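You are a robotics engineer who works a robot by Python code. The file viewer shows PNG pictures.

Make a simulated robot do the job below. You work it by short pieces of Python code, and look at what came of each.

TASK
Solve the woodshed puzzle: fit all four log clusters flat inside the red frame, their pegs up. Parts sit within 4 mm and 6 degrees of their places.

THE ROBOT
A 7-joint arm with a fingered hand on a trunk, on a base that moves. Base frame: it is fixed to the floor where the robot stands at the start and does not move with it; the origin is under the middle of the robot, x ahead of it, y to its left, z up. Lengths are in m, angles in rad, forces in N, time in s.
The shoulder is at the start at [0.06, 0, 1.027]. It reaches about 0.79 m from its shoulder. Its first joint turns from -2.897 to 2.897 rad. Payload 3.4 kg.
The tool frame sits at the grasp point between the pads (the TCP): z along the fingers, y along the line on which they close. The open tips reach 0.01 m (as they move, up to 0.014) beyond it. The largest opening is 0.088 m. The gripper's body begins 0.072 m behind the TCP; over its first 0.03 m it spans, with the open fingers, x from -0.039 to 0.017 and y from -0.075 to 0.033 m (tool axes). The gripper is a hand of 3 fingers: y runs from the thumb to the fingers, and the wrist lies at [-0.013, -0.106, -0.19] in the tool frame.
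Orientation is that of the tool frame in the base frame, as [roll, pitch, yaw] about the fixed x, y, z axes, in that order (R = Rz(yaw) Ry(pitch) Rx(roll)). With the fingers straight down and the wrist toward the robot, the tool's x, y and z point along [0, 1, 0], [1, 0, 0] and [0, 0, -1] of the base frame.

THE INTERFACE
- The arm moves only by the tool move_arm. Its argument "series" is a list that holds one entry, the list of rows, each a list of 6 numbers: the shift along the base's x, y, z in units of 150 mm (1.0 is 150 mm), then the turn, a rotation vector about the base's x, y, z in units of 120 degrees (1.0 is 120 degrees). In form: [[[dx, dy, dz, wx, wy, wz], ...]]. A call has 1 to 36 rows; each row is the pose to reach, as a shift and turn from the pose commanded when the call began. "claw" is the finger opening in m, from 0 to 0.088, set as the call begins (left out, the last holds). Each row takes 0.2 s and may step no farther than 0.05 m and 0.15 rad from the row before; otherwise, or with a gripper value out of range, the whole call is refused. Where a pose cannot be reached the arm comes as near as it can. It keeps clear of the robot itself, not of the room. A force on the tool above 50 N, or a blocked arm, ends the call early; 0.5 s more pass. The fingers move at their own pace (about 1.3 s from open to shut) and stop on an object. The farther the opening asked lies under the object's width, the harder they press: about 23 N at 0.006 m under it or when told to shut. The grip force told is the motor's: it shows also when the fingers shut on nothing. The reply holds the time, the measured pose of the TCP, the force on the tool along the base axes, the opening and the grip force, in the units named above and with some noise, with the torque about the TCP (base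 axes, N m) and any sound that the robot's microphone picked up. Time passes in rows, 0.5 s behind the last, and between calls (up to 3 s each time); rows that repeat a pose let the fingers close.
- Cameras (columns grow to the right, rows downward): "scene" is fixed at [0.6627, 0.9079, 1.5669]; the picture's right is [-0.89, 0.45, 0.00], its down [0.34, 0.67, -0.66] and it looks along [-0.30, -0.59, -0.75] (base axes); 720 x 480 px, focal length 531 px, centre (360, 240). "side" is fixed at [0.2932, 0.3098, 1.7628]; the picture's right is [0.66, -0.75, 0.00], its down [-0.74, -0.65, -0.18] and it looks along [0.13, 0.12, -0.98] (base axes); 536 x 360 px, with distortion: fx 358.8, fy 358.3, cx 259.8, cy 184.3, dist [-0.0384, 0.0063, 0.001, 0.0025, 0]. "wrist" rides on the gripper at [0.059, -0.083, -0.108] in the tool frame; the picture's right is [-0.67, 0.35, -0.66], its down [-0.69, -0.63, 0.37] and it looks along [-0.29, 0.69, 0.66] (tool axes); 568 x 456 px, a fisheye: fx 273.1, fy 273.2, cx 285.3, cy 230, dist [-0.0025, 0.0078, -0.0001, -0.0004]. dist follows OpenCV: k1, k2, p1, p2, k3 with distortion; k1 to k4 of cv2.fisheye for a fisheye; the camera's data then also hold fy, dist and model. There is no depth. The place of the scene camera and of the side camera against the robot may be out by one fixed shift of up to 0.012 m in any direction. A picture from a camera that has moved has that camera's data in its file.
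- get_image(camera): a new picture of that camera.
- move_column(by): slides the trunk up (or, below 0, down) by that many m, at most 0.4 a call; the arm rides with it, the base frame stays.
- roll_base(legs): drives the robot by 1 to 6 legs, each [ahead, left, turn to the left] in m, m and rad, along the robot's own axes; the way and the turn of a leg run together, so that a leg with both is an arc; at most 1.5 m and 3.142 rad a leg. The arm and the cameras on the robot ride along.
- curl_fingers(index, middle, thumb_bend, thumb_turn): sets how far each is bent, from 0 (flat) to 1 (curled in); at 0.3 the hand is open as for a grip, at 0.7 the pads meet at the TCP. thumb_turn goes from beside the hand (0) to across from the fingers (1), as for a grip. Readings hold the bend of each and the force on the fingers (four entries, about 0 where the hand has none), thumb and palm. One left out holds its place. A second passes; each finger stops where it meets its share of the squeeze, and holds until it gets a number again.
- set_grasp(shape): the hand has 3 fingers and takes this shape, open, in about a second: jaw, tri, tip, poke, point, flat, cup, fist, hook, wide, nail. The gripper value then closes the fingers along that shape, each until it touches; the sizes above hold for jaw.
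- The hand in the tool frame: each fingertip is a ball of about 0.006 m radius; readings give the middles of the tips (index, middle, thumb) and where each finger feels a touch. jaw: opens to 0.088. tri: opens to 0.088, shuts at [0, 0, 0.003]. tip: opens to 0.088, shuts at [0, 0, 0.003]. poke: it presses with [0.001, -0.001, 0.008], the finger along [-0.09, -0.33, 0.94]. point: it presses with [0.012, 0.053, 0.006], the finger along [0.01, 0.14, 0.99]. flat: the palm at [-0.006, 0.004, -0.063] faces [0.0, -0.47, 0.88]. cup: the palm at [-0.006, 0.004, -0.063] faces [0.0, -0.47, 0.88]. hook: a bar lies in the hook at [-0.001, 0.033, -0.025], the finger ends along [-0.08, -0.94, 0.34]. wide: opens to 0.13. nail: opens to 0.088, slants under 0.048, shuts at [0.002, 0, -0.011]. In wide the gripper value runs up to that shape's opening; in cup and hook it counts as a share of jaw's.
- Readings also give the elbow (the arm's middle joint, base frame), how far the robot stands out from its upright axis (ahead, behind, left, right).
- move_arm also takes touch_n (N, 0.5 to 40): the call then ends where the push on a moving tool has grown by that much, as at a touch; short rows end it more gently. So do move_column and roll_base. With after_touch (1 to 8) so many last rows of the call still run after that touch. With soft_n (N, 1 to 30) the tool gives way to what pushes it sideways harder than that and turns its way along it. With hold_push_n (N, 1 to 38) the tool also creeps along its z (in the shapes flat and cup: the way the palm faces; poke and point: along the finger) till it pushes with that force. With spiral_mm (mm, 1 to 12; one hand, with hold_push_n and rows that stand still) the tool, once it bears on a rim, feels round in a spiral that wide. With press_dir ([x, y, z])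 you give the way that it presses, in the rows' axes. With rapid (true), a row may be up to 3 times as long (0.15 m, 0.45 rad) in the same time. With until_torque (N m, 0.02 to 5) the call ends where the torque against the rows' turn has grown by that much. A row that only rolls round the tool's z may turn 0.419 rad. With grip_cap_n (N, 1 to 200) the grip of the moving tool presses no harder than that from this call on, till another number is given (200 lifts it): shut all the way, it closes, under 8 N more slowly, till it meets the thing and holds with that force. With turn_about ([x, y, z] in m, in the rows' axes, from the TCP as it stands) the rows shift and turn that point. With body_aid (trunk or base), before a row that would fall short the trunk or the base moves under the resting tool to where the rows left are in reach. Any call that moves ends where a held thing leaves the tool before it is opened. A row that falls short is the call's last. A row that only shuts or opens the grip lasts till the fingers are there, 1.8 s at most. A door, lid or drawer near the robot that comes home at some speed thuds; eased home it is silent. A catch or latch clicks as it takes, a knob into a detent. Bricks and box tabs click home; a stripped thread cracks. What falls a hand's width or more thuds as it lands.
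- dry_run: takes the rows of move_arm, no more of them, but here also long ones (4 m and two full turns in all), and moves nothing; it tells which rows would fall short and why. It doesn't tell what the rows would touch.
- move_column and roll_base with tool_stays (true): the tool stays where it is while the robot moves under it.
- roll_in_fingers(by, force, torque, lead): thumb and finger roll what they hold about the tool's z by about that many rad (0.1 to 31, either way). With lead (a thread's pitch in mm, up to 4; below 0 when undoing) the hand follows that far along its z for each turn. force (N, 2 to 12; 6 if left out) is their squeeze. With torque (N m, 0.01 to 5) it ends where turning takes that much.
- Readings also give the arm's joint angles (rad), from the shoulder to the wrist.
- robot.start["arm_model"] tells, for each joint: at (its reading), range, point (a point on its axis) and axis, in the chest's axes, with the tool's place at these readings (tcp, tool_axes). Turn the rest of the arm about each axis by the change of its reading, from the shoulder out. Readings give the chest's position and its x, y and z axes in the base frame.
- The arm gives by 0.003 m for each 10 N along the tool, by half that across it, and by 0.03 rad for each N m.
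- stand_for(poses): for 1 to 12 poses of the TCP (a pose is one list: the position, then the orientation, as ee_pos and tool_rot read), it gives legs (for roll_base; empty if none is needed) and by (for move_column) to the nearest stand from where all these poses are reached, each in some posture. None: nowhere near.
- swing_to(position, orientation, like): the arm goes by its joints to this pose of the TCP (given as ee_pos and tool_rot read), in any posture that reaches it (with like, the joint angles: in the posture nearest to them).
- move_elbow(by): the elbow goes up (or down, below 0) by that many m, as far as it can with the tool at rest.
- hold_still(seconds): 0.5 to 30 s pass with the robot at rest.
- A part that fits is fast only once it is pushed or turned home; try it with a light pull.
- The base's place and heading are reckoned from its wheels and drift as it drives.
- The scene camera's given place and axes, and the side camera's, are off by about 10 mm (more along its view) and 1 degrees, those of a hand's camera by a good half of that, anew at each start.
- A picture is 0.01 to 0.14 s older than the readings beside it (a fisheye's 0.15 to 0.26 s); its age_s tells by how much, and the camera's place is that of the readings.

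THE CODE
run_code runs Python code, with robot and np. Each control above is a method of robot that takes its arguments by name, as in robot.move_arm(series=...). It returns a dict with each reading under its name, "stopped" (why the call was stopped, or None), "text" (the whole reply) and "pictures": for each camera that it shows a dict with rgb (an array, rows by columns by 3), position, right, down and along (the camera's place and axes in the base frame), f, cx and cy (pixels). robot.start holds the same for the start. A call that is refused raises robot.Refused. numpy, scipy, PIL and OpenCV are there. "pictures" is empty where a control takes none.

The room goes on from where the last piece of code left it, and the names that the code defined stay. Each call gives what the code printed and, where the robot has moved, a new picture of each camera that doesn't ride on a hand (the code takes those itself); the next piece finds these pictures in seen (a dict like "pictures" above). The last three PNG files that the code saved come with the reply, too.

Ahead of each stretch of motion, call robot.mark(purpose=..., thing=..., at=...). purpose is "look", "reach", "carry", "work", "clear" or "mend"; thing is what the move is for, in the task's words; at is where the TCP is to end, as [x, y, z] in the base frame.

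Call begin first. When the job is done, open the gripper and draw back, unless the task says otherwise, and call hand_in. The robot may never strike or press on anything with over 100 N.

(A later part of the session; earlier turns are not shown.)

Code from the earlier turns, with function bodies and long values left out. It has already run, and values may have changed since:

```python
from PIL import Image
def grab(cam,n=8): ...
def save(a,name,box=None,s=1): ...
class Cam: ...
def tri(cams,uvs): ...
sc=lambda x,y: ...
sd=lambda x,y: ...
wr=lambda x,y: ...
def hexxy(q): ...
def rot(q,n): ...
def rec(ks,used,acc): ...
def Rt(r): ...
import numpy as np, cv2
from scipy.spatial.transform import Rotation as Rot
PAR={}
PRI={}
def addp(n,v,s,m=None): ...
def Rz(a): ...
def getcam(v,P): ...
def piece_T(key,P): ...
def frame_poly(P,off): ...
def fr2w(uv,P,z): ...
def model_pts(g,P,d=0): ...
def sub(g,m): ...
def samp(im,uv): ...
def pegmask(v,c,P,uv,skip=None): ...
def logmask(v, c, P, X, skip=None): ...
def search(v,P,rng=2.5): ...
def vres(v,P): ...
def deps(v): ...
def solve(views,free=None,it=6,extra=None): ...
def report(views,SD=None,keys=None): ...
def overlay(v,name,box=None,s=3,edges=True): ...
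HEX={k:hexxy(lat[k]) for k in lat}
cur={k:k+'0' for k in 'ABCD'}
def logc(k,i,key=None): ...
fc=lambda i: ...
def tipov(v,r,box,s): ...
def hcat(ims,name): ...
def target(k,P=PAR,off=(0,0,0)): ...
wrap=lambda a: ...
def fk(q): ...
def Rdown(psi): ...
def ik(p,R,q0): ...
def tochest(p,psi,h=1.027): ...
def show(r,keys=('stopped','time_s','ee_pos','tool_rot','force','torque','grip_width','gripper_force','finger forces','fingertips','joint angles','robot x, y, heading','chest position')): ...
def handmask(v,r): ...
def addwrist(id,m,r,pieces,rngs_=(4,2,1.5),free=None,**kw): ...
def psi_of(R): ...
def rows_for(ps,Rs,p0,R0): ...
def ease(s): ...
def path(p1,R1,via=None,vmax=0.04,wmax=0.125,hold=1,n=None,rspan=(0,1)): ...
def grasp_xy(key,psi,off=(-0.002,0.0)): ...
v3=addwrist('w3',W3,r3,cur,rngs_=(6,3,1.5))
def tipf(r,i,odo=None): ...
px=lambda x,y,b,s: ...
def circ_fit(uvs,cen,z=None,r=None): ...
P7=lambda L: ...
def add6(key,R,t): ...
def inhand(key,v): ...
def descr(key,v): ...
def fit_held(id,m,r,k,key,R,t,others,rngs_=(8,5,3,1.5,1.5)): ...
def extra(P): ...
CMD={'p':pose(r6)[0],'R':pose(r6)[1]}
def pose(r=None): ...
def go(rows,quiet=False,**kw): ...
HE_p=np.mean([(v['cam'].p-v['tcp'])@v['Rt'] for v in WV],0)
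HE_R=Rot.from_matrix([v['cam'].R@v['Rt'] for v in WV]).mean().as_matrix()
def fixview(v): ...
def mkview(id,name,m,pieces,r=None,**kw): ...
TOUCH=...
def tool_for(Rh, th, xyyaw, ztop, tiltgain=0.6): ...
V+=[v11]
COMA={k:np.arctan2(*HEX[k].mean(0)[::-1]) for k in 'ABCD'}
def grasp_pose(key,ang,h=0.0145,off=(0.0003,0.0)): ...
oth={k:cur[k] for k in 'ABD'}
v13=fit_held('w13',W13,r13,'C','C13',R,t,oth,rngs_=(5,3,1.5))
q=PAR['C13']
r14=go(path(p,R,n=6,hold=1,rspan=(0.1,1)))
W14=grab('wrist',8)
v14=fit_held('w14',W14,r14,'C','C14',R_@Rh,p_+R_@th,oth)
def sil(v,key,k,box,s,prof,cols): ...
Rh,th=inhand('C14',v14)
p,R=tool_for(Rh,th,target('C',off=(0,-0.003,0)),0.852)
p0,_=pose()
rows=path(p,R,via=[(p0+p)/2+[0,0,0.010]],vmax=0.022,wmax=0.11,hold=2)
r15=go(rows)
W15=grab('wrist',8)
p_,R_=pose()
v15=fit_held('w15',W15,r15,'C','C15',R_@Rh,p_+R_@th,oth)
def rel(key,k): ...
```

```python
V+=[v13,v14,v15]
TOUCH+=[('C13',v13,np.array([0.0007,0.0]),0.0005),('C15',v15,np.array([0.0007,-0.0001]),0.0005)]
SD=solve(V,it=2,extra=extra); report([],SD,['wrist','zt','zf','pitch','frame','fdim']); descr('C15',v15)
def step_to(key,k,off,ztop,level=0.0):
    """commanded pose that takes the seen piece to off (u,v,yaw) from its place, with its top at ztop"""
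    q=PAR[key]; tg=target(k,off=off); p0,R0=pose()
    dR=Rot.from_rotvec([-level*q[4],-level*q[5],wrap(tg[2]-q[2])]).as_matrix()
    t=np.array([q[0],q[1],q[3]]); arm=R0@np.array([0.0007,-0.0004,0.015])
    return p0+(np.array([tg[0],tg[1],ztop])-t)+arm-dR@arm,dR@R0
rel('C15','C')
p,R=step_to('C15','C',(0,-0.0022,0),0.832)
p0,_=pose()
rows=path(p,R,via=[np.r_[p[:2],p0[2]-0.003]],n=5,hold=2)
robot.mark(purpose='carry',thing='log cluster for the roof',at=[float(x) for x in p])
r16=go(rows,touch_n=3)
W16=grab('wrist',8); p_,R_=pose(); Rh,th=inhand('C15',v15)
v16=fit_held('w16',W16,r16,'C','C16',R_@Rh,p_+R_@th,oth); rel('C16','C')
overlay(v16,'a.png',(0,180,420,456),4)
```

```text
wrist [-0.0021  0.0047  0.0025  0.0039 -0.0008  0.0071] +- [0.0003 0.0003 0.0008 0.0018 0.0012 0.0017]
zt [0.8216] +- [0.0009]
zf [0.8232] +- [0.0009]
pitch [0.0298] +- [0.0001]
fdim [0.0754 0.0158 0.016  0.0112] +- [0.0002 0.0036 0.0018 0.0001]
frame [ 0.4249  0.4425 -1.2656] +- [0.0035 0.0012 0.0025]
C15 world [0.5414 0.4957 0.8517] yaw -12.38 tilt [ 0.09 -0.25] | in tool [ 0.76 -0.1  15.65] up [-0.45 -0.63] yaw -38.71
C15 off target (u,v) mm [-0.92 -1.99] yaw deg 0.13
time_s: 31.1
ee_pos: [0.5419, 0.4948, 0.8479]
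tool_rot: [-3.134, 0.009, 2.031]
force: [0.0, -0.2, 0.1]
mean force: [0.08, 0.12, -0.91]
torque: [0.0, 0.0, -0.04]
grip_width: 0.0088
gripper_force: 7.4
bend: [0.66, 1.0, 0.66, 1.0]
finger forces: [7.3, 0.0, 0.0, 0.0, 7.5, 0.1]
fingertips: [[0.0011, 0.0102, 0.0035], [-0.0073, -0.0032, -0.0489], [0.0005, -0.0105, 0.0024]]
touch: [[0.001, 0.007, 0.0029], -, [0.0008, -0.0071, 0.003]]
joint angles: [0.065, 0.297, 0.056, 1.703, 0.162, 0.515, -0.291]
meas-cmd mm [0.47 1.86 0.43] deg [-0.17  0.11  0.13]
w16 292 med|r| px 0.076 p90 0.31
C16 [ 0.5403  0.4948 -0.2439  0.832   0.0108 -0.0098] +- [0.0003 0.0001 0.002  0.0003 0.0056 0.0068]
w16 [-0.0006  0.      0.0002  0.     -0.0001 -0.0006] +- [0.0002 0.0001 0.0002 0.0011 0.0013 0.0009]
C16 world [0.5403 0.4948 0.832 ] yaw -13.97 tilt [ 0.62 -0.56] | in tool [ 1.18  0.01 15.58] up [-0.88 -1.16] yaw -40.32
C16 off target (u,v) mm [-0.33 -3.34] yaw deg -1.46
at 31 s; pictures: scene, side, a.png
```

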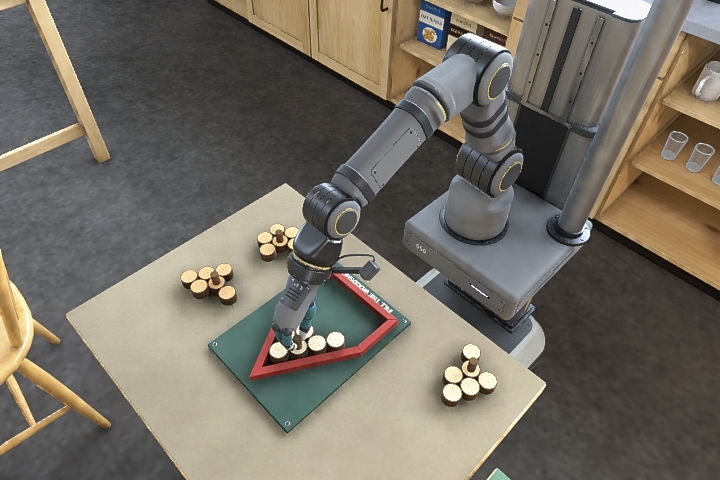

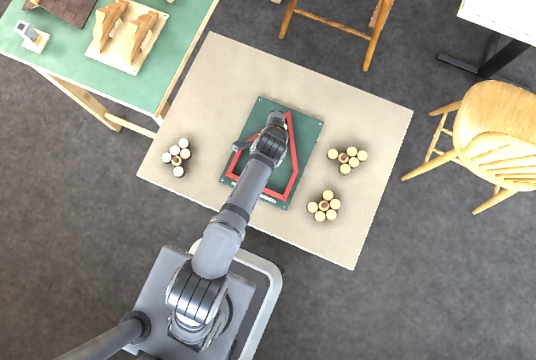

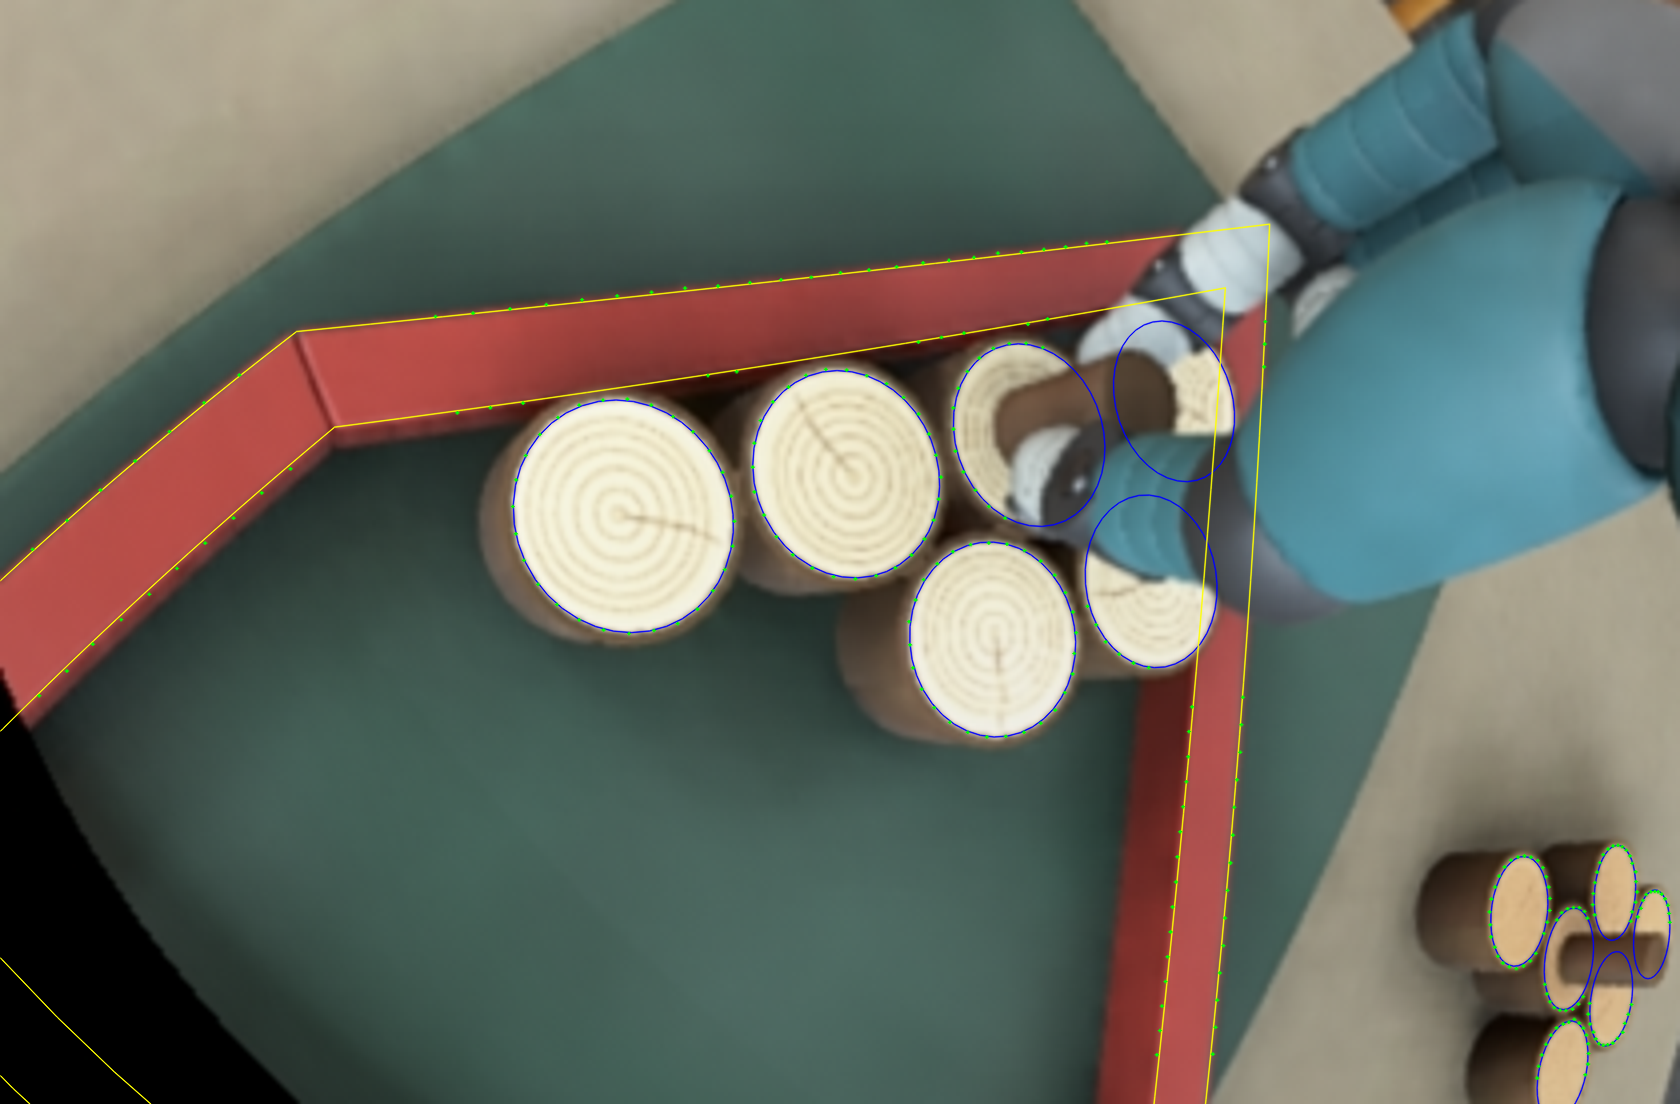

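```python
p,R=step_to('C16','C',(0,0.0015,0),0.8297,level=0.5)
p0,_=pose()
rows=path(p,R,via=[np.r_[p[:2],p0[2]-0.0005]],n=4,hold=2)
robot.mark(purpose='carry',thing='log cluster for the roof',at=[float(x) for x in p])
r17=go(rows,touch_n=3)
W17=grab('wrist',8); p_,R_=pose(); Rh,th=inhand('C16',v16)
v17=fit_held('w17',W17,r17,'C','C17',R_@Rh,p_+R_@th,oth); rel('C17','C')
overlay(v17,'a.png',(0,180,420,456),4)
```

```text
time_s: 32.5
ee_pos: [0.5464, 0.4942, 0.8465]
tool_rot: [-3.135, 0.007, 2.051]
force: [-0.2, 0.0, -1.1]
mean force: [-0.43, -0.55, -0.79]
torque: [0.0, 0.04, 0.04]
grip_width: 0.0088
gripper_force: 8.4
bend: [0.66, 1.0, 0.66, 1.0]
finger forces: [7.3, 0.0, 0.0, 0.1, 7.5, 0.0]
fingertips: [[0.0011, 0.0102, 0.0035], [-0.0073, -0.0032, -0.0489], [0.0005, -0.0105, 0.0024]]
touch: [[0.0008, 0.0063, 0.0027], -, [0.0006, -0.0075, 0.0039]]
joint angles: [0.08, 0.321, 0.07, 1.677, 0.18, 0.522, -0.33]
meas-cmd mm [0.17 0.02 1.37] deg [ 0.26 -0.17 -0.19]
w17 279 med|r| px 0.078 p90 0.31
C17 [ 0.5451  0.4957 -0.2224  0.8301  0.0022 -0.0042] +- [0.0002 0.0001 0.002  0.0003 0.0056 0.0068]
w17 [-0.0006 -0.      0.0004 -0.0013 -0.0007 -0.0003] +- [0.0002 0.0001 0.0002 0.0011 0.0013 0.0009]
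C17 world [0.5451 0.4957 0.8301] yaw -12.74 tilt [ 0.13 -0.24] | in tool [ 1.18 -0.09 15.58] up [-0.61 -0.68] yaw -40.24
C17 off target (u,v) mm [0.26 1.54] yaw deg -0.23
at 33 s; pictures: scene, side, a.png
```

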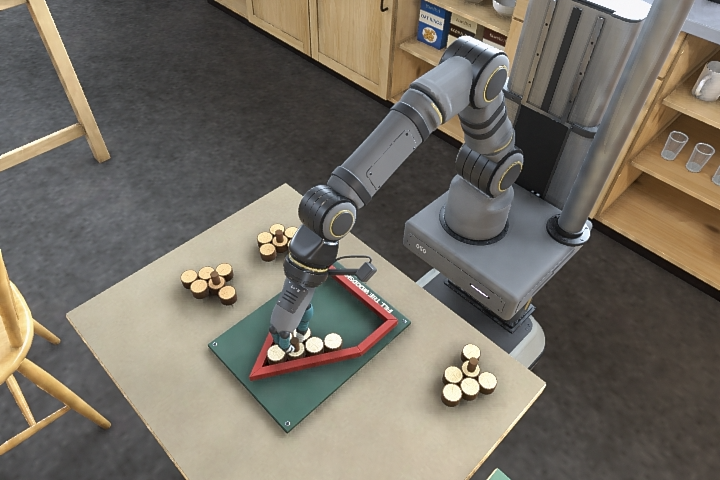

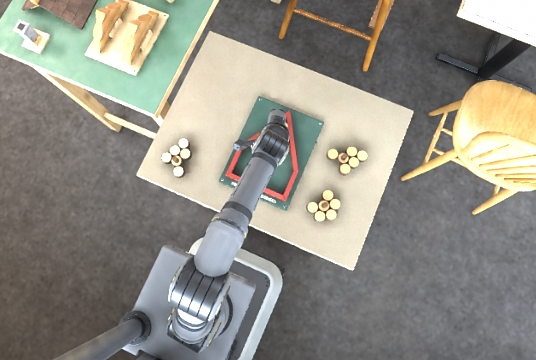

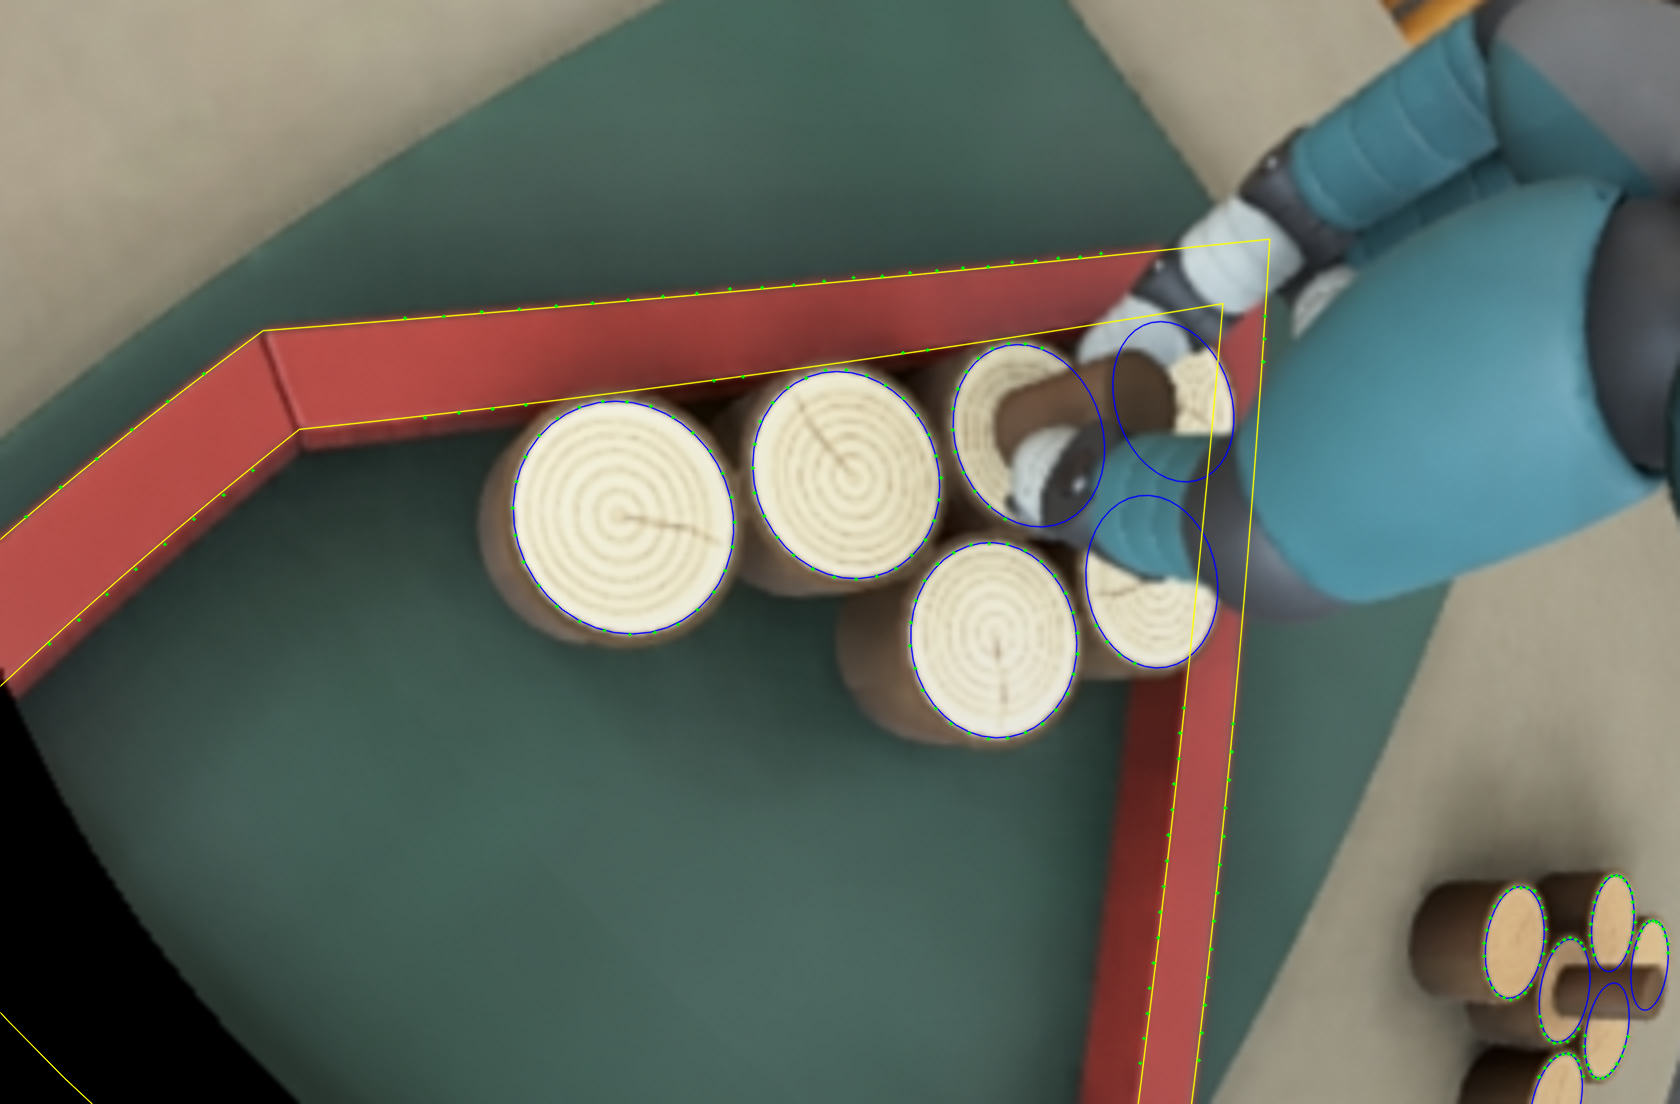

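```python
p0,R0=pose(); p=p0-[0,0,0.002]
robot.mark(purpose='carry',thing='log cluster for the roof',at=[float(x) for x in p])
r18=go(rows_for([p0-[0,0,0.001],p],[R0]*2,p0,R0),touch_n=2)
W18=grab('wrist',8); R,t=piece_T('C17',PAR)
v18=fit_held('w18',W18,r18,'C','C18',R,t,oth,rngs_=(3,1.5)); rel('C18','C')
stand=np.array([0.0066,0.3044,0.3028]); qn=np.array(r18['joint angles'])
for k in 'ABD':
    tg=target(k); d=wrap(tg[2]-PAR[k+'0'][2])
    for side_ in (0,np.pi):
      for dev in (0,-20,20):
        ps=wrap(PAR[k+'0'][2]+COMA[k]+side_)+np.radians(dev); pp=ps+d
        sg=np.sign(ps-stand[2]); q0=np.array([0,.3,0,1.7,.5*sg,.9,-1.2*sg])
        q1,e1=ik(*tochest([*PAR[k+'0'][:2],.836],ps,.897),q0); sg=np.sign(pp-stand[2]); q0=np.array([0,.3,0,1.7,.5*sg,.9,-1.2*sg]); q2,e2=ik(*tochest([*tg[:2],.845],pp,.897),q0)
        print(k,'com at','fingers' if side_==0 else 'thumb',dev,'pick',np.degrees(ps).round(),'place',np.degrees(pp).round(),q1.round(2),round(e1,3),q2.round(2),round(e2,3))
```

```text
time_s: 33.8
ee_pos: [0.5464, 0.4944, 0.8432]
tool_rot: [-3.135, 0.007, 2.051]
force: [-1.4, -0.1, 0.3]
torque: [0.01, 0.02, 0.04]
grip_width: 0.0089
gripper_force: 8.5
bend: [0.66, 1.0, 0.66, 1.0]
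finger forces: [7.1, 0.0, 0.0, 0.1, 8.2, 0.1]
fingertips: [[0.0011, 0.0102, 0.0035], [-0.0073, -0.0032, -0.0489], [0.0005, -0.0105, 0.0024]]
touch: [[0.0005, 0.0067, 0.0023], -, [0.0007, -0.0071, 0.0031]]
joint angles: [0.08, 0.323, 0.07, 1.676, 0.18, 0.52, -0.33]
stopped in row 2: the force on the tool changed by as much as was asked; the commanded pose now lies on the row's line, as far along as the tool got
meas-cmd mm [0. 0. 0.] deg [0. 0. 0.]
w18 269 med|r| px 0.137 p90 0.3
C18 [ 0.5453  0.4958 -0.2197  0.8299  0.0011 -0.0021] +- [0.0003 0.0001 0.002  0.0003 0.0059 0.0071]
w18 [-0.0003  0.0006  0.0009 -0.0013 -0.001  -0.0008] +- [0.0002 0.0001 0.0002 0.0011 0.0014 0.0009]
C18 world [0.5453 0.4958 0.8299] yaw -12.59 tilt [ 0.06 -0.12] | in tool [ 1.22 -0.3  15.27] up [-0.61 -0.53] yaw -40.06
C18 off target (u,v) mm [0.25 1.75] yaw deg -0.07
A com at fingers 0 pick -101.0 place -73.0 [ 0.13  0.39 -0.06  1.61 -0.6   1.4   2.06] 0.0 [-0.38  0.37  0.    1.62 -0.6   1.46  2.12] 0.0
A com at fingers -20 pick -121.0 place -93.0 [ 0.16  0.53 -0.07  1.41 -0.48  1.61  2.27] 0.0 [-0.36  0.5  -0.02  1.43 -0.48  1.65  2.33] 0.0
A com at fingers 20 pick -81.0 place -53.0 [ 0.14  0.26 -0.04  1.79 -0.7   1.17  1.85] 0.0 [-0.37  0.23  0.02  1.8  -0.7   1.23  1.9 ] 0.0
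A com at thumb 0 pick 79.0 place 107.0 [ 0.65  0.44 -0.03  1.54  0.66  1.35 -1.97] 0.0 [ 0.14  0.36  0.02  1.63  0.66  1.31 -1.92] 0.0
A com at thumb -20 pick 59.0 place 87.0 [ 0.65  0.3  -0.05  1.74  0.74  1.12 -1.76] 0.0 [ 0.14  0.23  0.    1.81  0.73  1.08 -1.71] 0.0
A com at thumb 20 pick 99.0 place 127.0 [ 0.64  0.57 -0.01  1.35  0.56  1.57 -2.17] 0.0 [ 0.12  0.49  0.04  1.44  0.56  1.53 -2.12] 0.0
B com at fingers 0 pick -52.0 place -113.0 [ 0.14  0.6  -0.03  1.3  -0.65  0.99  1.34] 0.0 [-0.2   0.56 -0.04  1.33 -0.38  1.76  2.47] 0.0
B com at fingers -20 pick -72.0 place -133.0 [ 0.11  0.75 -0.05  1.05 -0.63  1.29  1.59] 0.0 [-0.14  0.66 -0.05  1.18 -0.23  1.9   2.72] 0.0
B com at fingers 20 pick -32.0 place -93.0 [ 0.22  0.5  -0.01  1.45 -0.56  0.73  0.98] 0.0 [-0.24  0.44 -0.02  1.52 -0.52  1.58  2.25] 0.0
B com at thumb 0 pick 128.0 place 67.0 [ 0.45  1.22  0.04  0.24  0.47  2.01 -2.22] 0.437 [ 0.25  0.13 -0.02  1.93  0.75  0.93 -1.55] 0.0
B com at thumb -20 pick 108.0 place 47.0 [ 0.49  1.22  0.03  0.24  0.58  1.88 -1.92] 0.259 [ 0.19  0.02 -0.03  2.06  0.7   0.67 -1.2 ] 0.0
B com at thumb 20 pick 148.0 place 87.0 [ 0.47  1.15  0.37  0.39  0.02  2.01 -2.51] 0.535 [ 0.28  0.27 -0.01  1.76  0.71  1.17 -1.8 ] 0.0
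D com at fingers 0 pick 34.0 place -92.0 [-0.56 -0.05  0.11  2.17 -0.52  0.47  0.79] 0.001 [-0.22  0.63 -0.03  1.22 -0.53  1.64  2.15] 0.0
D com at fingers -20 pick 14.0 place -112.0 [-0.69  0.02  0.09  2.1  -0.76  0.72  1.35] 0.0 [-0.18  0.79 -0.04  0.96 -0.41  1.87  2.37] 0.0
D com at fingers 20 pick 54.0 place -72.0 [-0.46 -0.05  0.09  2.17  0.14  0.38 -0.2 ] 0.001 [-0.23  0.48 -0.02  1.45 -0.63  1.4   1.94] 0.0
D com at thumb 0 pick -146.0 place -272.0 [-1.13  0.89 -1.03  1.22  0.68  2.01  3.  ] 0.111 [ 0.36  0.47  0.14  1.48  0.62  1.21 -1.7 ] 0.0
D com at thumb -20 pick -166.0 place -292.0 [-1.27  0.99 -1.35  1.47  0.97  2.01  3.  ] 0.316 [ 0.33  0.33  0.11  1.68  0.68  0.95 -1.47] 0.001
D com at thumb 20 pick -126.0 place -252.0 [-0.85  0.79 -0.4   1.04  0.2   2.    3.  ] 0.001 [ 0.18  0.61 -0.09  1.25 -2.47 -1.5   1.17] 0.001
at 34 s; pictures: scene, side
```

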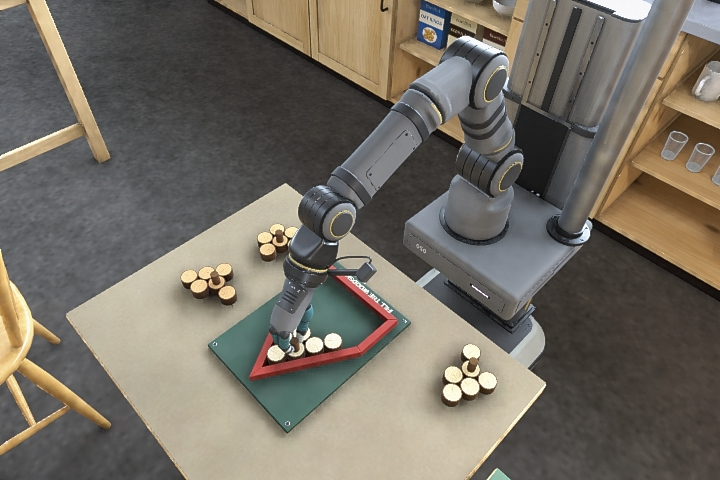

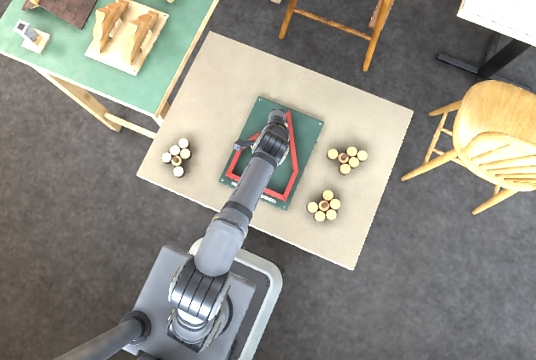

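```python
CMD['p']=np.r_[p0[:2],0.8437]; CMD['R']=R0
def preview(k,psi_place,placed):
    tg=target(k); Rtl=Rdown(psi_place); p=np.array([tg[0],tg[1],0.852+0.015])
    c=v15['cam'].copy(); c.p=p+Rtl@HE_p; c.R=HE_R@Rtl.T; c=c.adj(Rtl@PAR['wrist'][:3],PAR['wrist'][3:])
    im=np.full((456,568,3),200,np.uint8)
    ii=np.repeat(np.arange(5),20)
    for o in (0,1): cv2.polylines(im,[c.proj(model_pts(dict(t='fr',outer=o,i=ii,s=np.tile(np.linspace(0,1,20),5)),PAR)).astype(np.int32)],True,(255,0,0),2)
    a=np.linspace(0,2*np.pi,30)
    for kk,z,col in [(x,0.83,(120,160,255)) for x in placed]+[(k,0.852,(255,230,120))]:
        t=target(kk)
        for h in HEX[kk]:
            X=np.c_[h*0.0298+.0145*np.c_[np.cos(a),np.sin(a)],np.zeros(30)]@Rz(t[2]).T+[t[0],t[1],z]
            cv2.fillPoly(im,[c.proj(X).astype(np.int32)],col)
    im[v15['mask']]=(im[v15['mask']]*0.3).astype(np.uint8)
    yy,xx=np.mgrid[:456,:568]; im[np.hypot(xx-285,yy-230)>305]=0
    cv2.putText(im,'%s %d'%(k,np.degrees(psi_place)),(200,60),0,1,(0,0,0),2); return im
ims=[preview('B',np.radians(a),'C') for a in (-113,-98)]+[preview('A',np.radians(-55),'CB')]
ims2=[preview('A',np.radians(90),'C')]+[preview('D',np.radians(a),'CBA') for a in (-92,-77)]
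Image.fromarray(np.concatenate([np.concatenate(ims,1),np.concatenate(ims2,1)],0)).save('a.png')
```

```text
at 34 s; pictures: a.png
```

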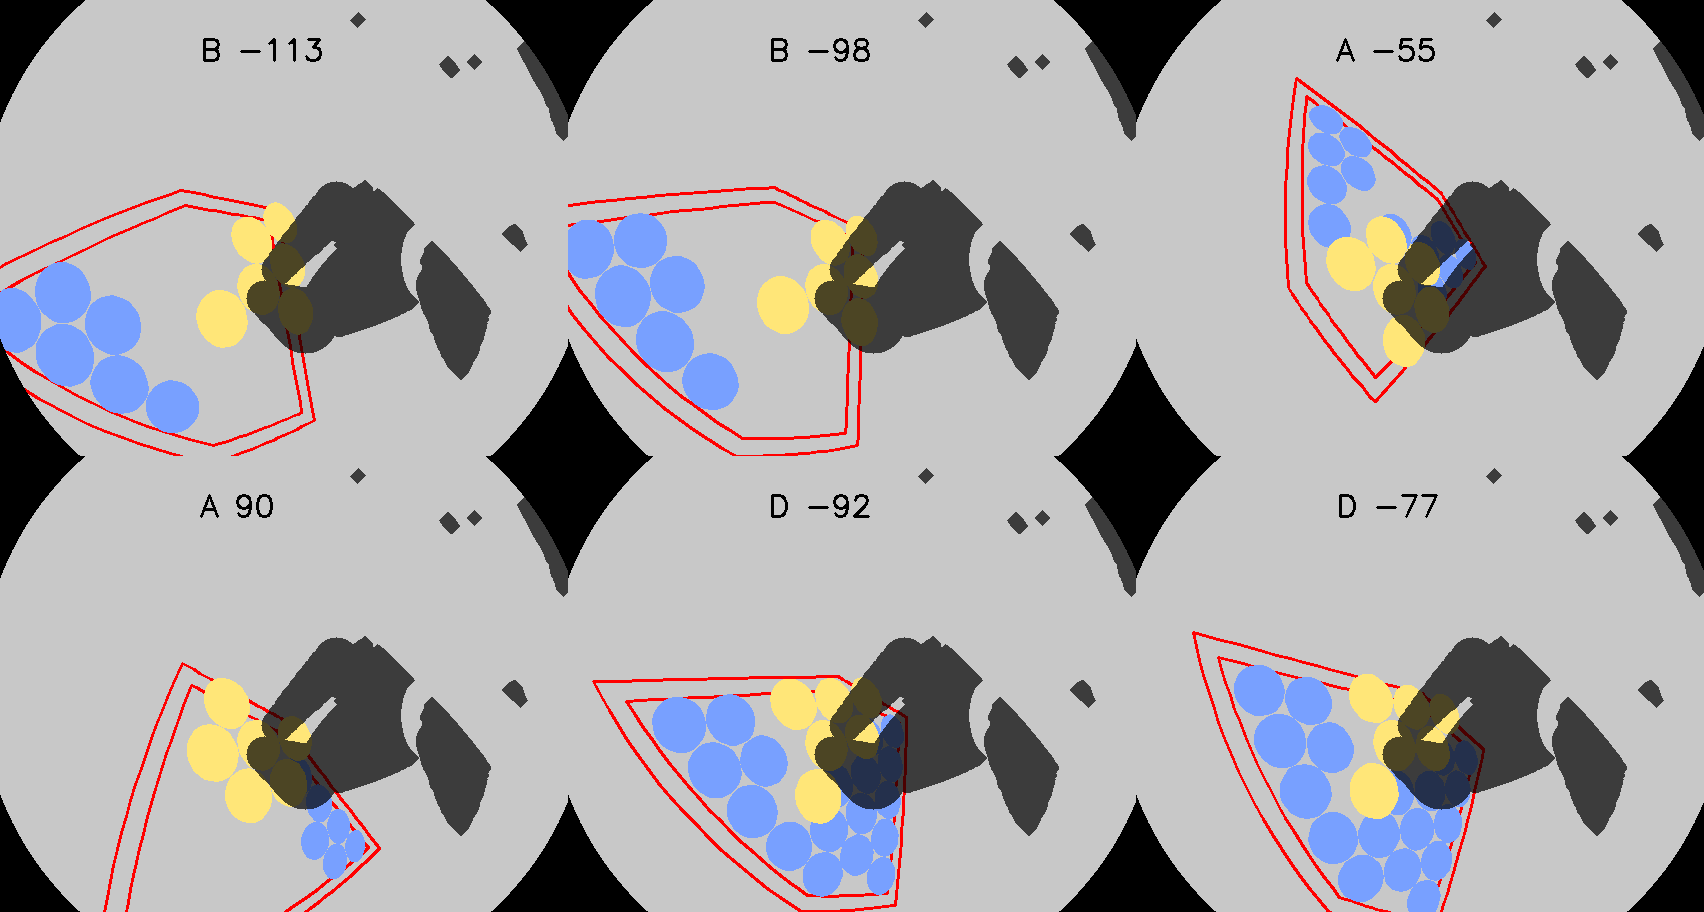

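```python
def arc(p1,R1,top,vmax=0.03,wmax=0.135,hold=2,rspan=(0.05,0.9)):
    p0,_=pose()
    via=[np.r_[p0[:2],top-0.012],np.r_[p0[:2],top+0.005],np.r_[p1[:2],top+0.005],np.r_[p1[:2],top-0.012]]
    rows=path(p1,R1,via=via,vmax=vmax,wmax=wmax,hold=hold,rspan=rspan)
    P=p0+np.array(rows)[:,:3]*.15
    print('rows',len(rows)); print(np.c_[np.linalg.norm(P[:,:2]-p0[:2],axis=1),np.linalg.norm(P[:,:2]-p1[:2],axis=1),P[:,2]].round(4).T)
    return rows
angB=COMA['B']+np.radians(5)
pB,RB=grasp_pose('B0',angB,off=(0.0005,-0.0002),h=0.015)
rows=arc(pB,RB,0.895); print(robot.dry_run(series=[rows])['text'])
robot.mark(purpose='clear',thing='log cluster for the roof',at=[float(x) for x in pose()[0]])
r19=go([[0.]*6],claw=0.032)
W19=grab('wrist',8); R,t=piece_T('C18',PAR)
v19=fit_held('w19',W19,r19,'C','C19',R,t,oth,rngs_=(3,1.5)); rel('C19','C')
```

```text
rows 20
[[0.     0.0001 0.0015 0.0078 0.0208 0.0379 0.0576 0.0788 0.1008 0.1227 0.1439 0.1633 0.1799 0.1912 0.1956 0.1964 0.1965 0.1965 0.1965 0.1965]
 [0.1965 0.1964 0.195  0.1887 0.1757 0.1586 0.1389 0.1177 0.0957 0.0738 0.0526 0.0332 0.0166 0.0053 0.0009 0.0001 0.     0.     0.     0.    ]
 [0.8456 0.8513 0.8605 0.8713 0.8798 0.8853 0.8887 0.8905 0.8909 0.8899 0.8874 0.883  0.8759 0.8653 0.8535 0.8443 0.8386 0.8366 0.8366 0.8366]]
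every row is in reach
fingertips at the last pose, as now bent (base frame): [[0.623, 0.304, 0.834], [0.609, 0.308, 0.886], [0.608, 0.32, 0.834]]
time_s: 35.4
ee_pos: [0.5468, 0.4944, 0.8428]
tool_rot: [-3.135, 0.007, 2.051]
force: [-0.6, 0.1, 0.3]
mean force: [-0.35, 0.05, 0.24]
torque: [-0.02, 0.05, 0.0]
grip_width: 0.0298
gripper_force: 0.0
bend: [0.55, 0.93, 0.57, 1.0]
finger forces: [0.1, 0.0, 0.0, 0.0, 0.1, 0.0]
fingertips: [[0.0005, 0.0209, 0.0037], [-0.0066, -0.0033, -0.039], [-0.0006, -0.0219, 0.0033]]
joint angles: [0.08, 0.325, 0.07, 1.676, 0.18, 0.52, -0.33]
meas-cmd mm [ 0.57  0.22 -0.9 ] deg [ 0.26 -0.17 -0.19]
w19 262 med|r| px 0.125 p90 0.32
C19 [ 0.5453  0.4958 -0.2196  0.8299  0.0011 -0.0004] +- [0.0002 0.0001 0.002  0.0003 0.0063 0.0051]
w19 [-0.0003  0.0005  0.0009 -0.0012 -0.0009 -0.0009] +- [0.0002 0.0001 0.0002 0.0012 0.0014 0.0009]
C19 world [0.5453 0.4958 0.8299] yaw -12.58 tilt [ 0.06 -0.02] | in tool [ 1.45 -0.65 14.92] up [-0.64 -0.43] yaw -40.04
C19 off target (u,v) mm [0.23 1.71] yaw deg -0.07
at 35 s; pictures: scene, side
```

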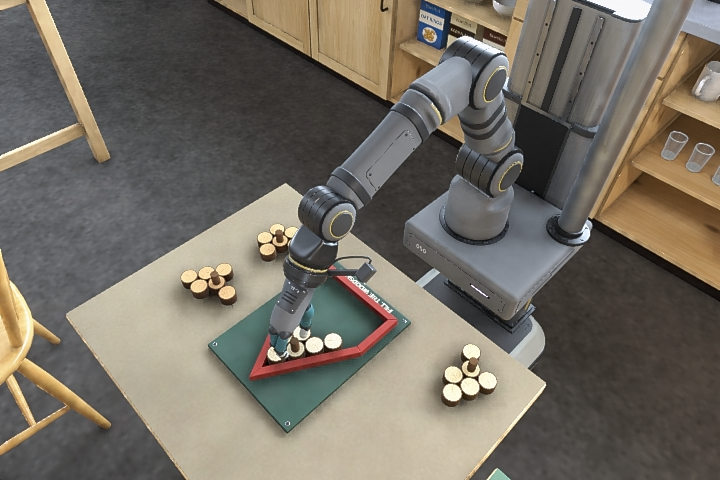

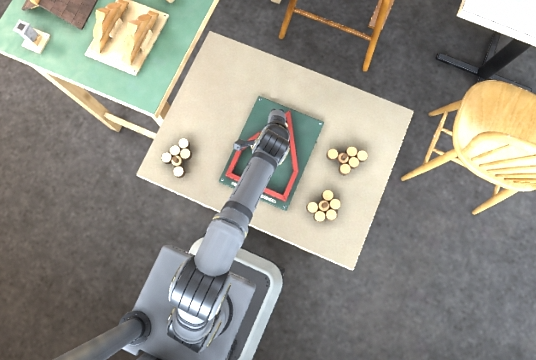

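```python
q=PAR['C19']; PAR['bh'][:]=0.0082; PRI['bh']=(np.array([0.008]),np.array([.002]))
addp('Cin',q[:3],[.02,.02,.2]); cur['C']='Cin'
v19['pieces']['C']='Cin'; PAR.pop('C19'); PRI.pop('C19'); search(v19,PAR,1.5); V.append(v19)
robot.mark(purpose='reach',thing='peg of the lower-right log cluster',at=[float(x) for x in pB])
r20=go(rows)
W20=grab('wrist',8)
v20=addwrist('w20',W20,r20,cur); V.append(v20)
SD=solve(V,it=3,extra=extra); report([v19,v20],SD,['wrist','w20','zt','bh','pitch','frame','Cin','B0'])
print('peg in tool',inhand('B0',v20)[1]*1000); rel('Cin','C')
overlay(v20,'a.png',(0,150,420,456),3)
```

```text
time_s: 39.6
ee_pos: [0.6156, 0.3111, 0.839]
tool_rot: [-3.142, -0.004, 0.743]
force: [-0.8, 0.2, 0.0]
mean force: [0.26, -0.01, -0.11]
torque: [-0.01, -0.02, 0.02]
grip_width: 0.0299
gripper_force: 0.0
bend: [0.55, 0.93, 0.57, 1.0]
finger forces: [0.1, 0.0, 0.0, 0.0, 0.0, 0.0]
fingertips: [[0.0005, 0.0209, 0.0037], [-0.0066, -0.0033, -0.039], [-0.0006, -0.0219, 0.0033]]
joint angles: [-0.143, 0.613, -0.478, 1.34, -0.311, 0.857, 1.089]
meas-cmd mm [0.51 0.95 2.35] deg [ 0.14 -0.18 -0.13]
w19 263 med|r| px 0.105 p90 0.31
w20 161 med|r| px 0.157 p90 0.41
wrist [-0.0021  0.0045  0.0025  0.0034 -0.001   0.0079] +- [0.0003 0.0003 0.0008 0.0013 0.001  0.0013]
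zt [0.8214] +- [0.0008]
pitch [0.0299] +- [0.]
bh [0.0082] +- [0.0003]
frame [ 0.4251  0.442  -1.2645] +- [0.0034 0.0011 0.0017]
B0 [0.6159 0.3101 1.8969] +- [0.0006 0.0005 0.0021]
Cin [ 0.5455  0.4955 -0.2191] +- [0.0004 0.0003 0.0026]
w20 [-0.0004  0.0002 -0.0006 -0.001   0.0006 -0.0005] +- [0.0005 0.0005 0.0002 0.0016 0.0012 0.0011]
peg in tool [-0.05831194  1.2825838  16.6523323 ]
Cin off target (u,v) mm [0.2  1.67] yaw deg -0.1
at 40 s; pictures: scene, side, a.png
```

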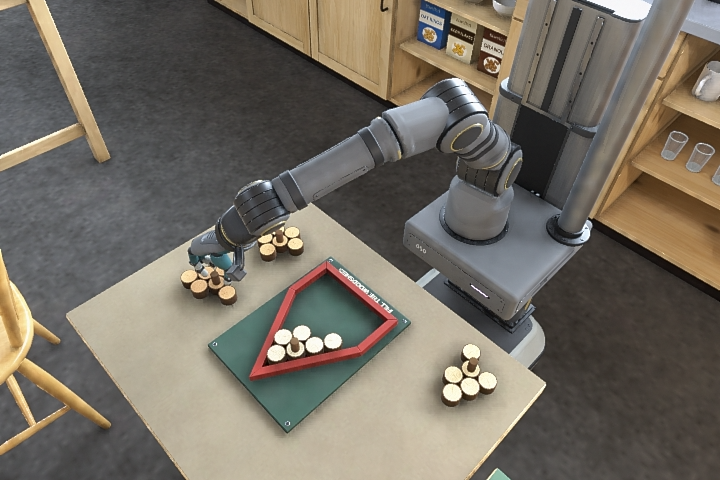

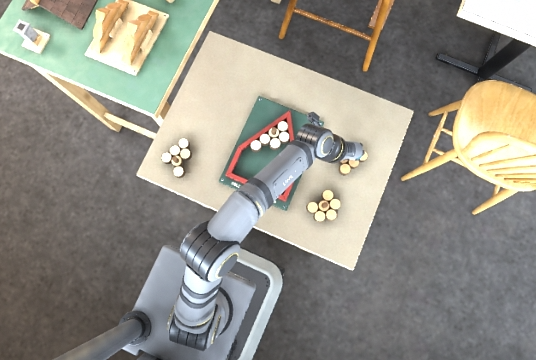

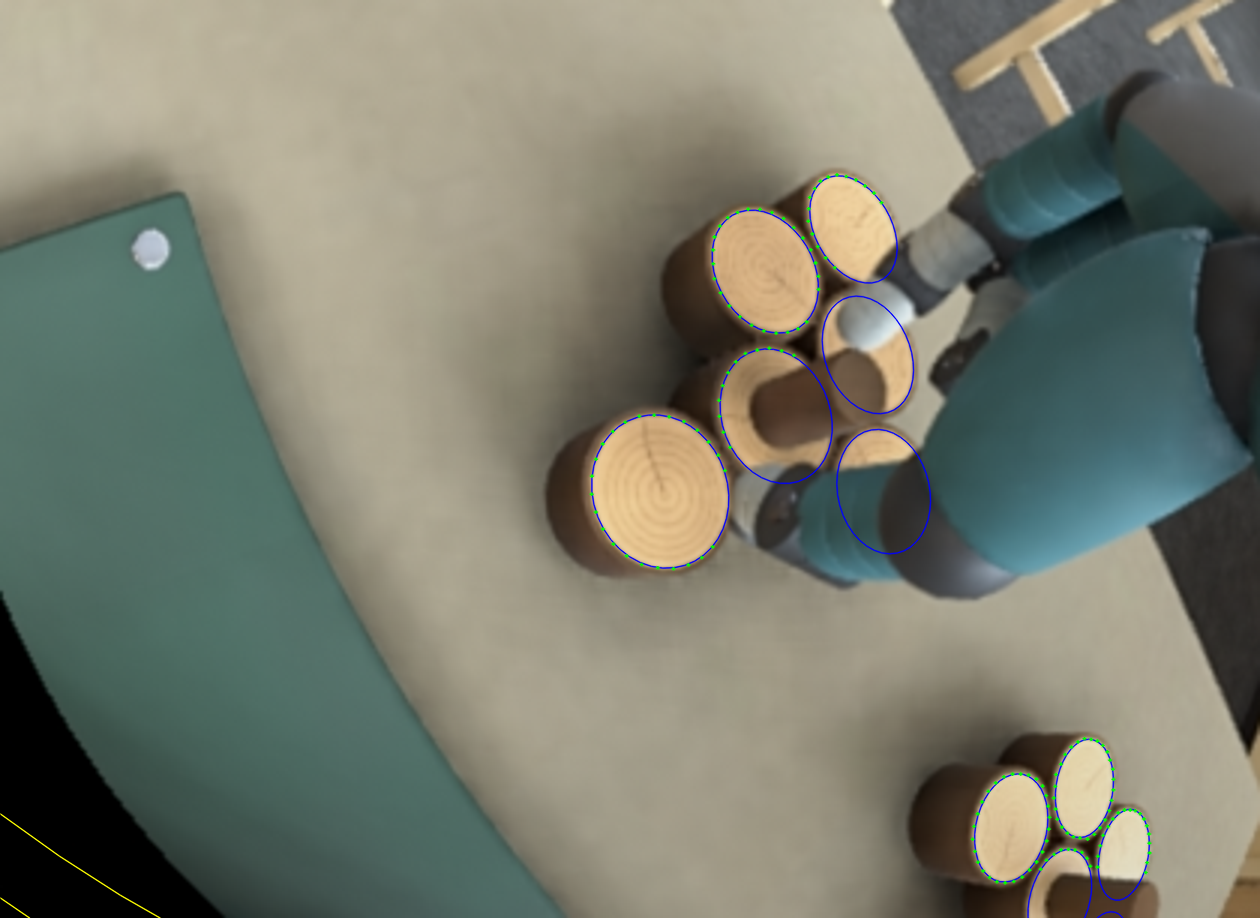

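```python
def close_on(key,v,want=(0.0003,-0.0002,0.0153)):
    th=inhand(key,v)[1]; p0,R0=pose(); p=p0+R0@(th-np.array(want))
    return p,rows_for([p]*3,[R0]*3,p0,R0)
p,rows=close_on('B0',v20)
robot.mark(purpose='reach',thing='peg of the lower-right log cluster',at=[float(x) for x in p])
r21=go(rows,claw=0.0,grip_cap_n=8)
W21=grab('wrist',8); R,t=piece_T('B0',PAR); oth={k:cur[k] for k in 'ACD'}
v21=fit_held('w21',W21,r21,'B','B21',R,t,oth,rngs_=(5,3,1.5))
hcat([tipov(v21,r21,(170,190,370,400),5)],'a.png')
```

```text
time_s: 40.8
ee_pos: [0.6163, 0.3098, 0.8365]
tool_rot: [-3.142, -0.004, 0.743]
force: [0.5, 0.5, -0.4]
mean force: [-0.28, 0.15, 0.44]
torque: [0.0, 0.0, 0.0]
grip_width: 0.0056
gripper_force: 7.8
bend: [0.63, 0.93, 0.68, 1.0]
finger forces: [2.6, 0.1, 0.1, 0.0, 2.7, 0.0]
fingertips: [[-0.0001, 0.0124, 0.0043], [-0.0066, -0.0033, -0.039], [0.0003, -0.011, 0.0042]]
touch: [[0.0007, 0.0089, 0.0044], -, [0.0005, -0.0058, 0.0039]]
joint angles: [-0.138, 0.618, -0.476, 1.337, -0.309, 0.853, 1.087]
meas-cmd mm [0.46 0.98 1.21] deg [ 0.14 -0.18 -0.13]
w21 164 med|r| px 0.174 p90 0.31
B21 [ 0.6163  0.3095  1.899   0.8215  0.0042 -0.0037] +- [0.0003 0.0005 0.0029 0.0005 0.0078 0.0075]
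w21 [-0.0004  0.0006  0.0001 -0.0006  0.     -0.    ] +- [0.0003 0.0004 0.0004 0.0018 0.0018 0.0017]
B21 world [0.6163 0.3095 0.8215] yaw 108.8 tilt [ 0.24 -0.21] | in tool [-0.15  0.58 15.1 ] up [-0.18  0.1 ] yaw 156.22
at 41 s; pictures: scene, side, a.png
```

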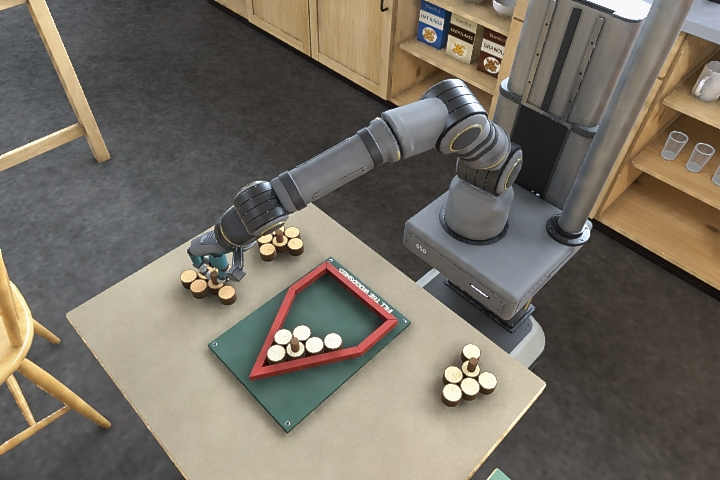

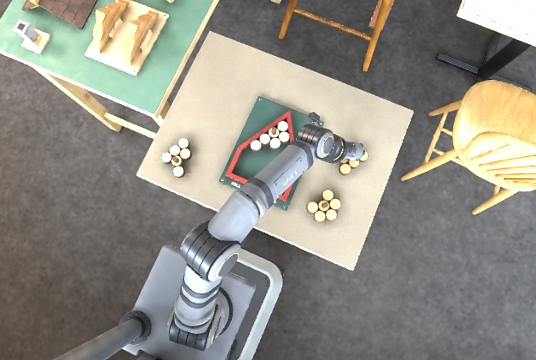

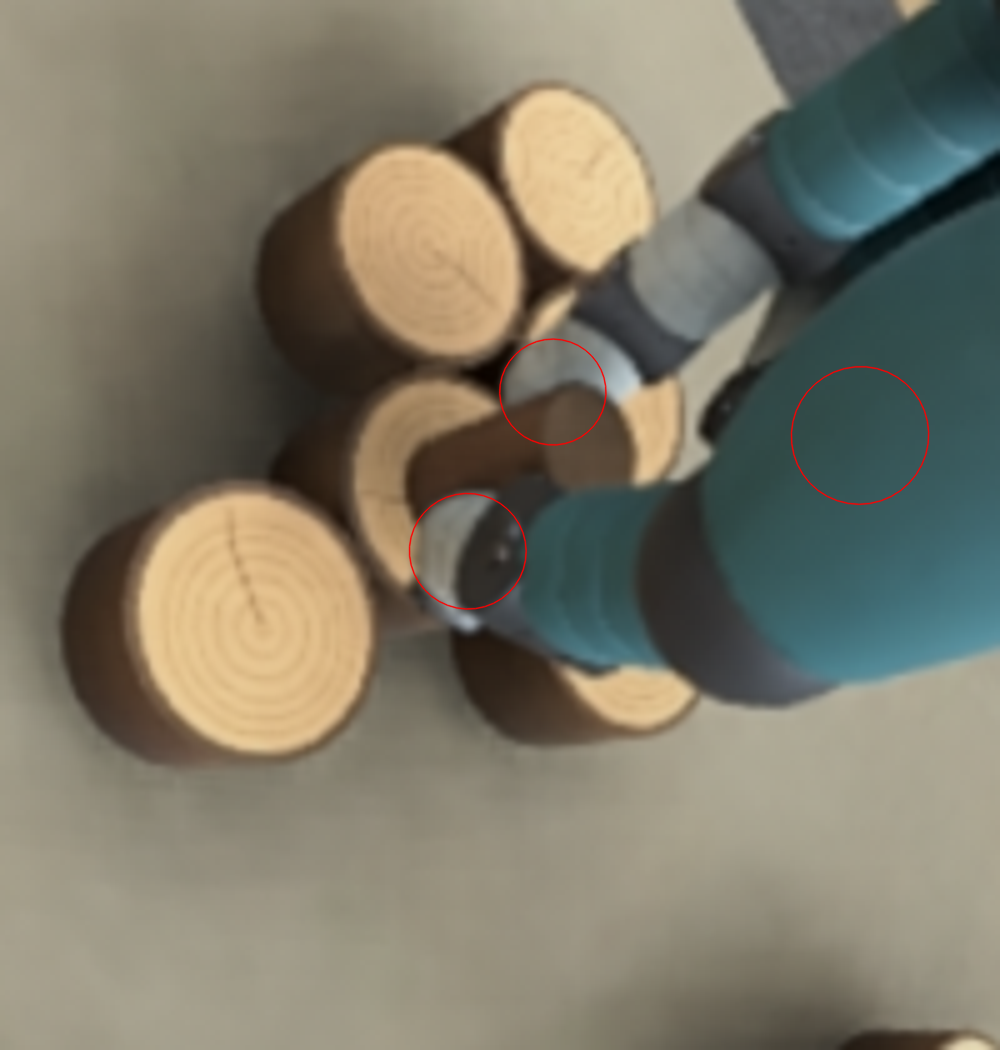

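```python
p0,R0=pose(); p=p0+[0,0,0.032]
robot.mark(purpose='carry',thing='lower-right log cluster',at=[float(x) for x in p])
r22=go([[0.]*6]+path(p,R0,n=5,hold=0))
W22=grab('wrist',8); Rh,th=inhand('B21',v21); p_,R_=pose()
v22=fit_held('w22',W22,r22,'B','B22',R_@Rh,p_+R_@th,oth)
overlay(v22,'a.png',(100,180,400,456),4)
```

```text
time_s: 42.5
ee_pos: [0.6156, 0.309, 0.8673]
tool_rot: [-3.142, -0.004, 0.743]
force: [0.2, 1.0, -0.8]
torque: [0.02, -0.01, -0.02]
grip_width: 0.0077
gripper_force: 3.4
bend: [0.63, 0.98, 0.67, 1.0]
finger forces: [3.8, 0.0, 0.0, 0.1, 3.9, 0.0]
fingertips: [[-0.0001, 0.0124, 0.0043], [-0.0069, -0.0036, -0.0457], [0.0004, -0.0108, 0.0021]]
touch: [[0.0007, 0.0076, 0.0029], -, [0.0, -0.0058, 0.003]]
joint angles: [-0.129, 0.588, -0.471, 1.274, -0.298, 0.934, 1.044]
meas-cmd mm [-0.24  0.18  0.01] deg [ 0.14 -0.18 -0.13]
w22 169 med|r| px 0.183 p90 0.44
B22 [0.6159 0.3095 1.8773 0.8528 0.079  0.0513] +- [0.0003 0.0005 0.003  0.0006 0.0073 0.0068]
w22 [ 0.0005  0.0002  0.0002 -0.0011  0.0004  0.001 ] +- [0.0003 0.0004 0.0004 0.0018 0.0018 0.0017]
B22 world [0.6159 0.3095 0.8528] yaw 107.56 tilt [4.52 2.94] | in tool [-0.16 -0.01 14.74] up [-0.76  5.34] yaw 154.91
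at 42 s; pictures: scene, side, a.png
```

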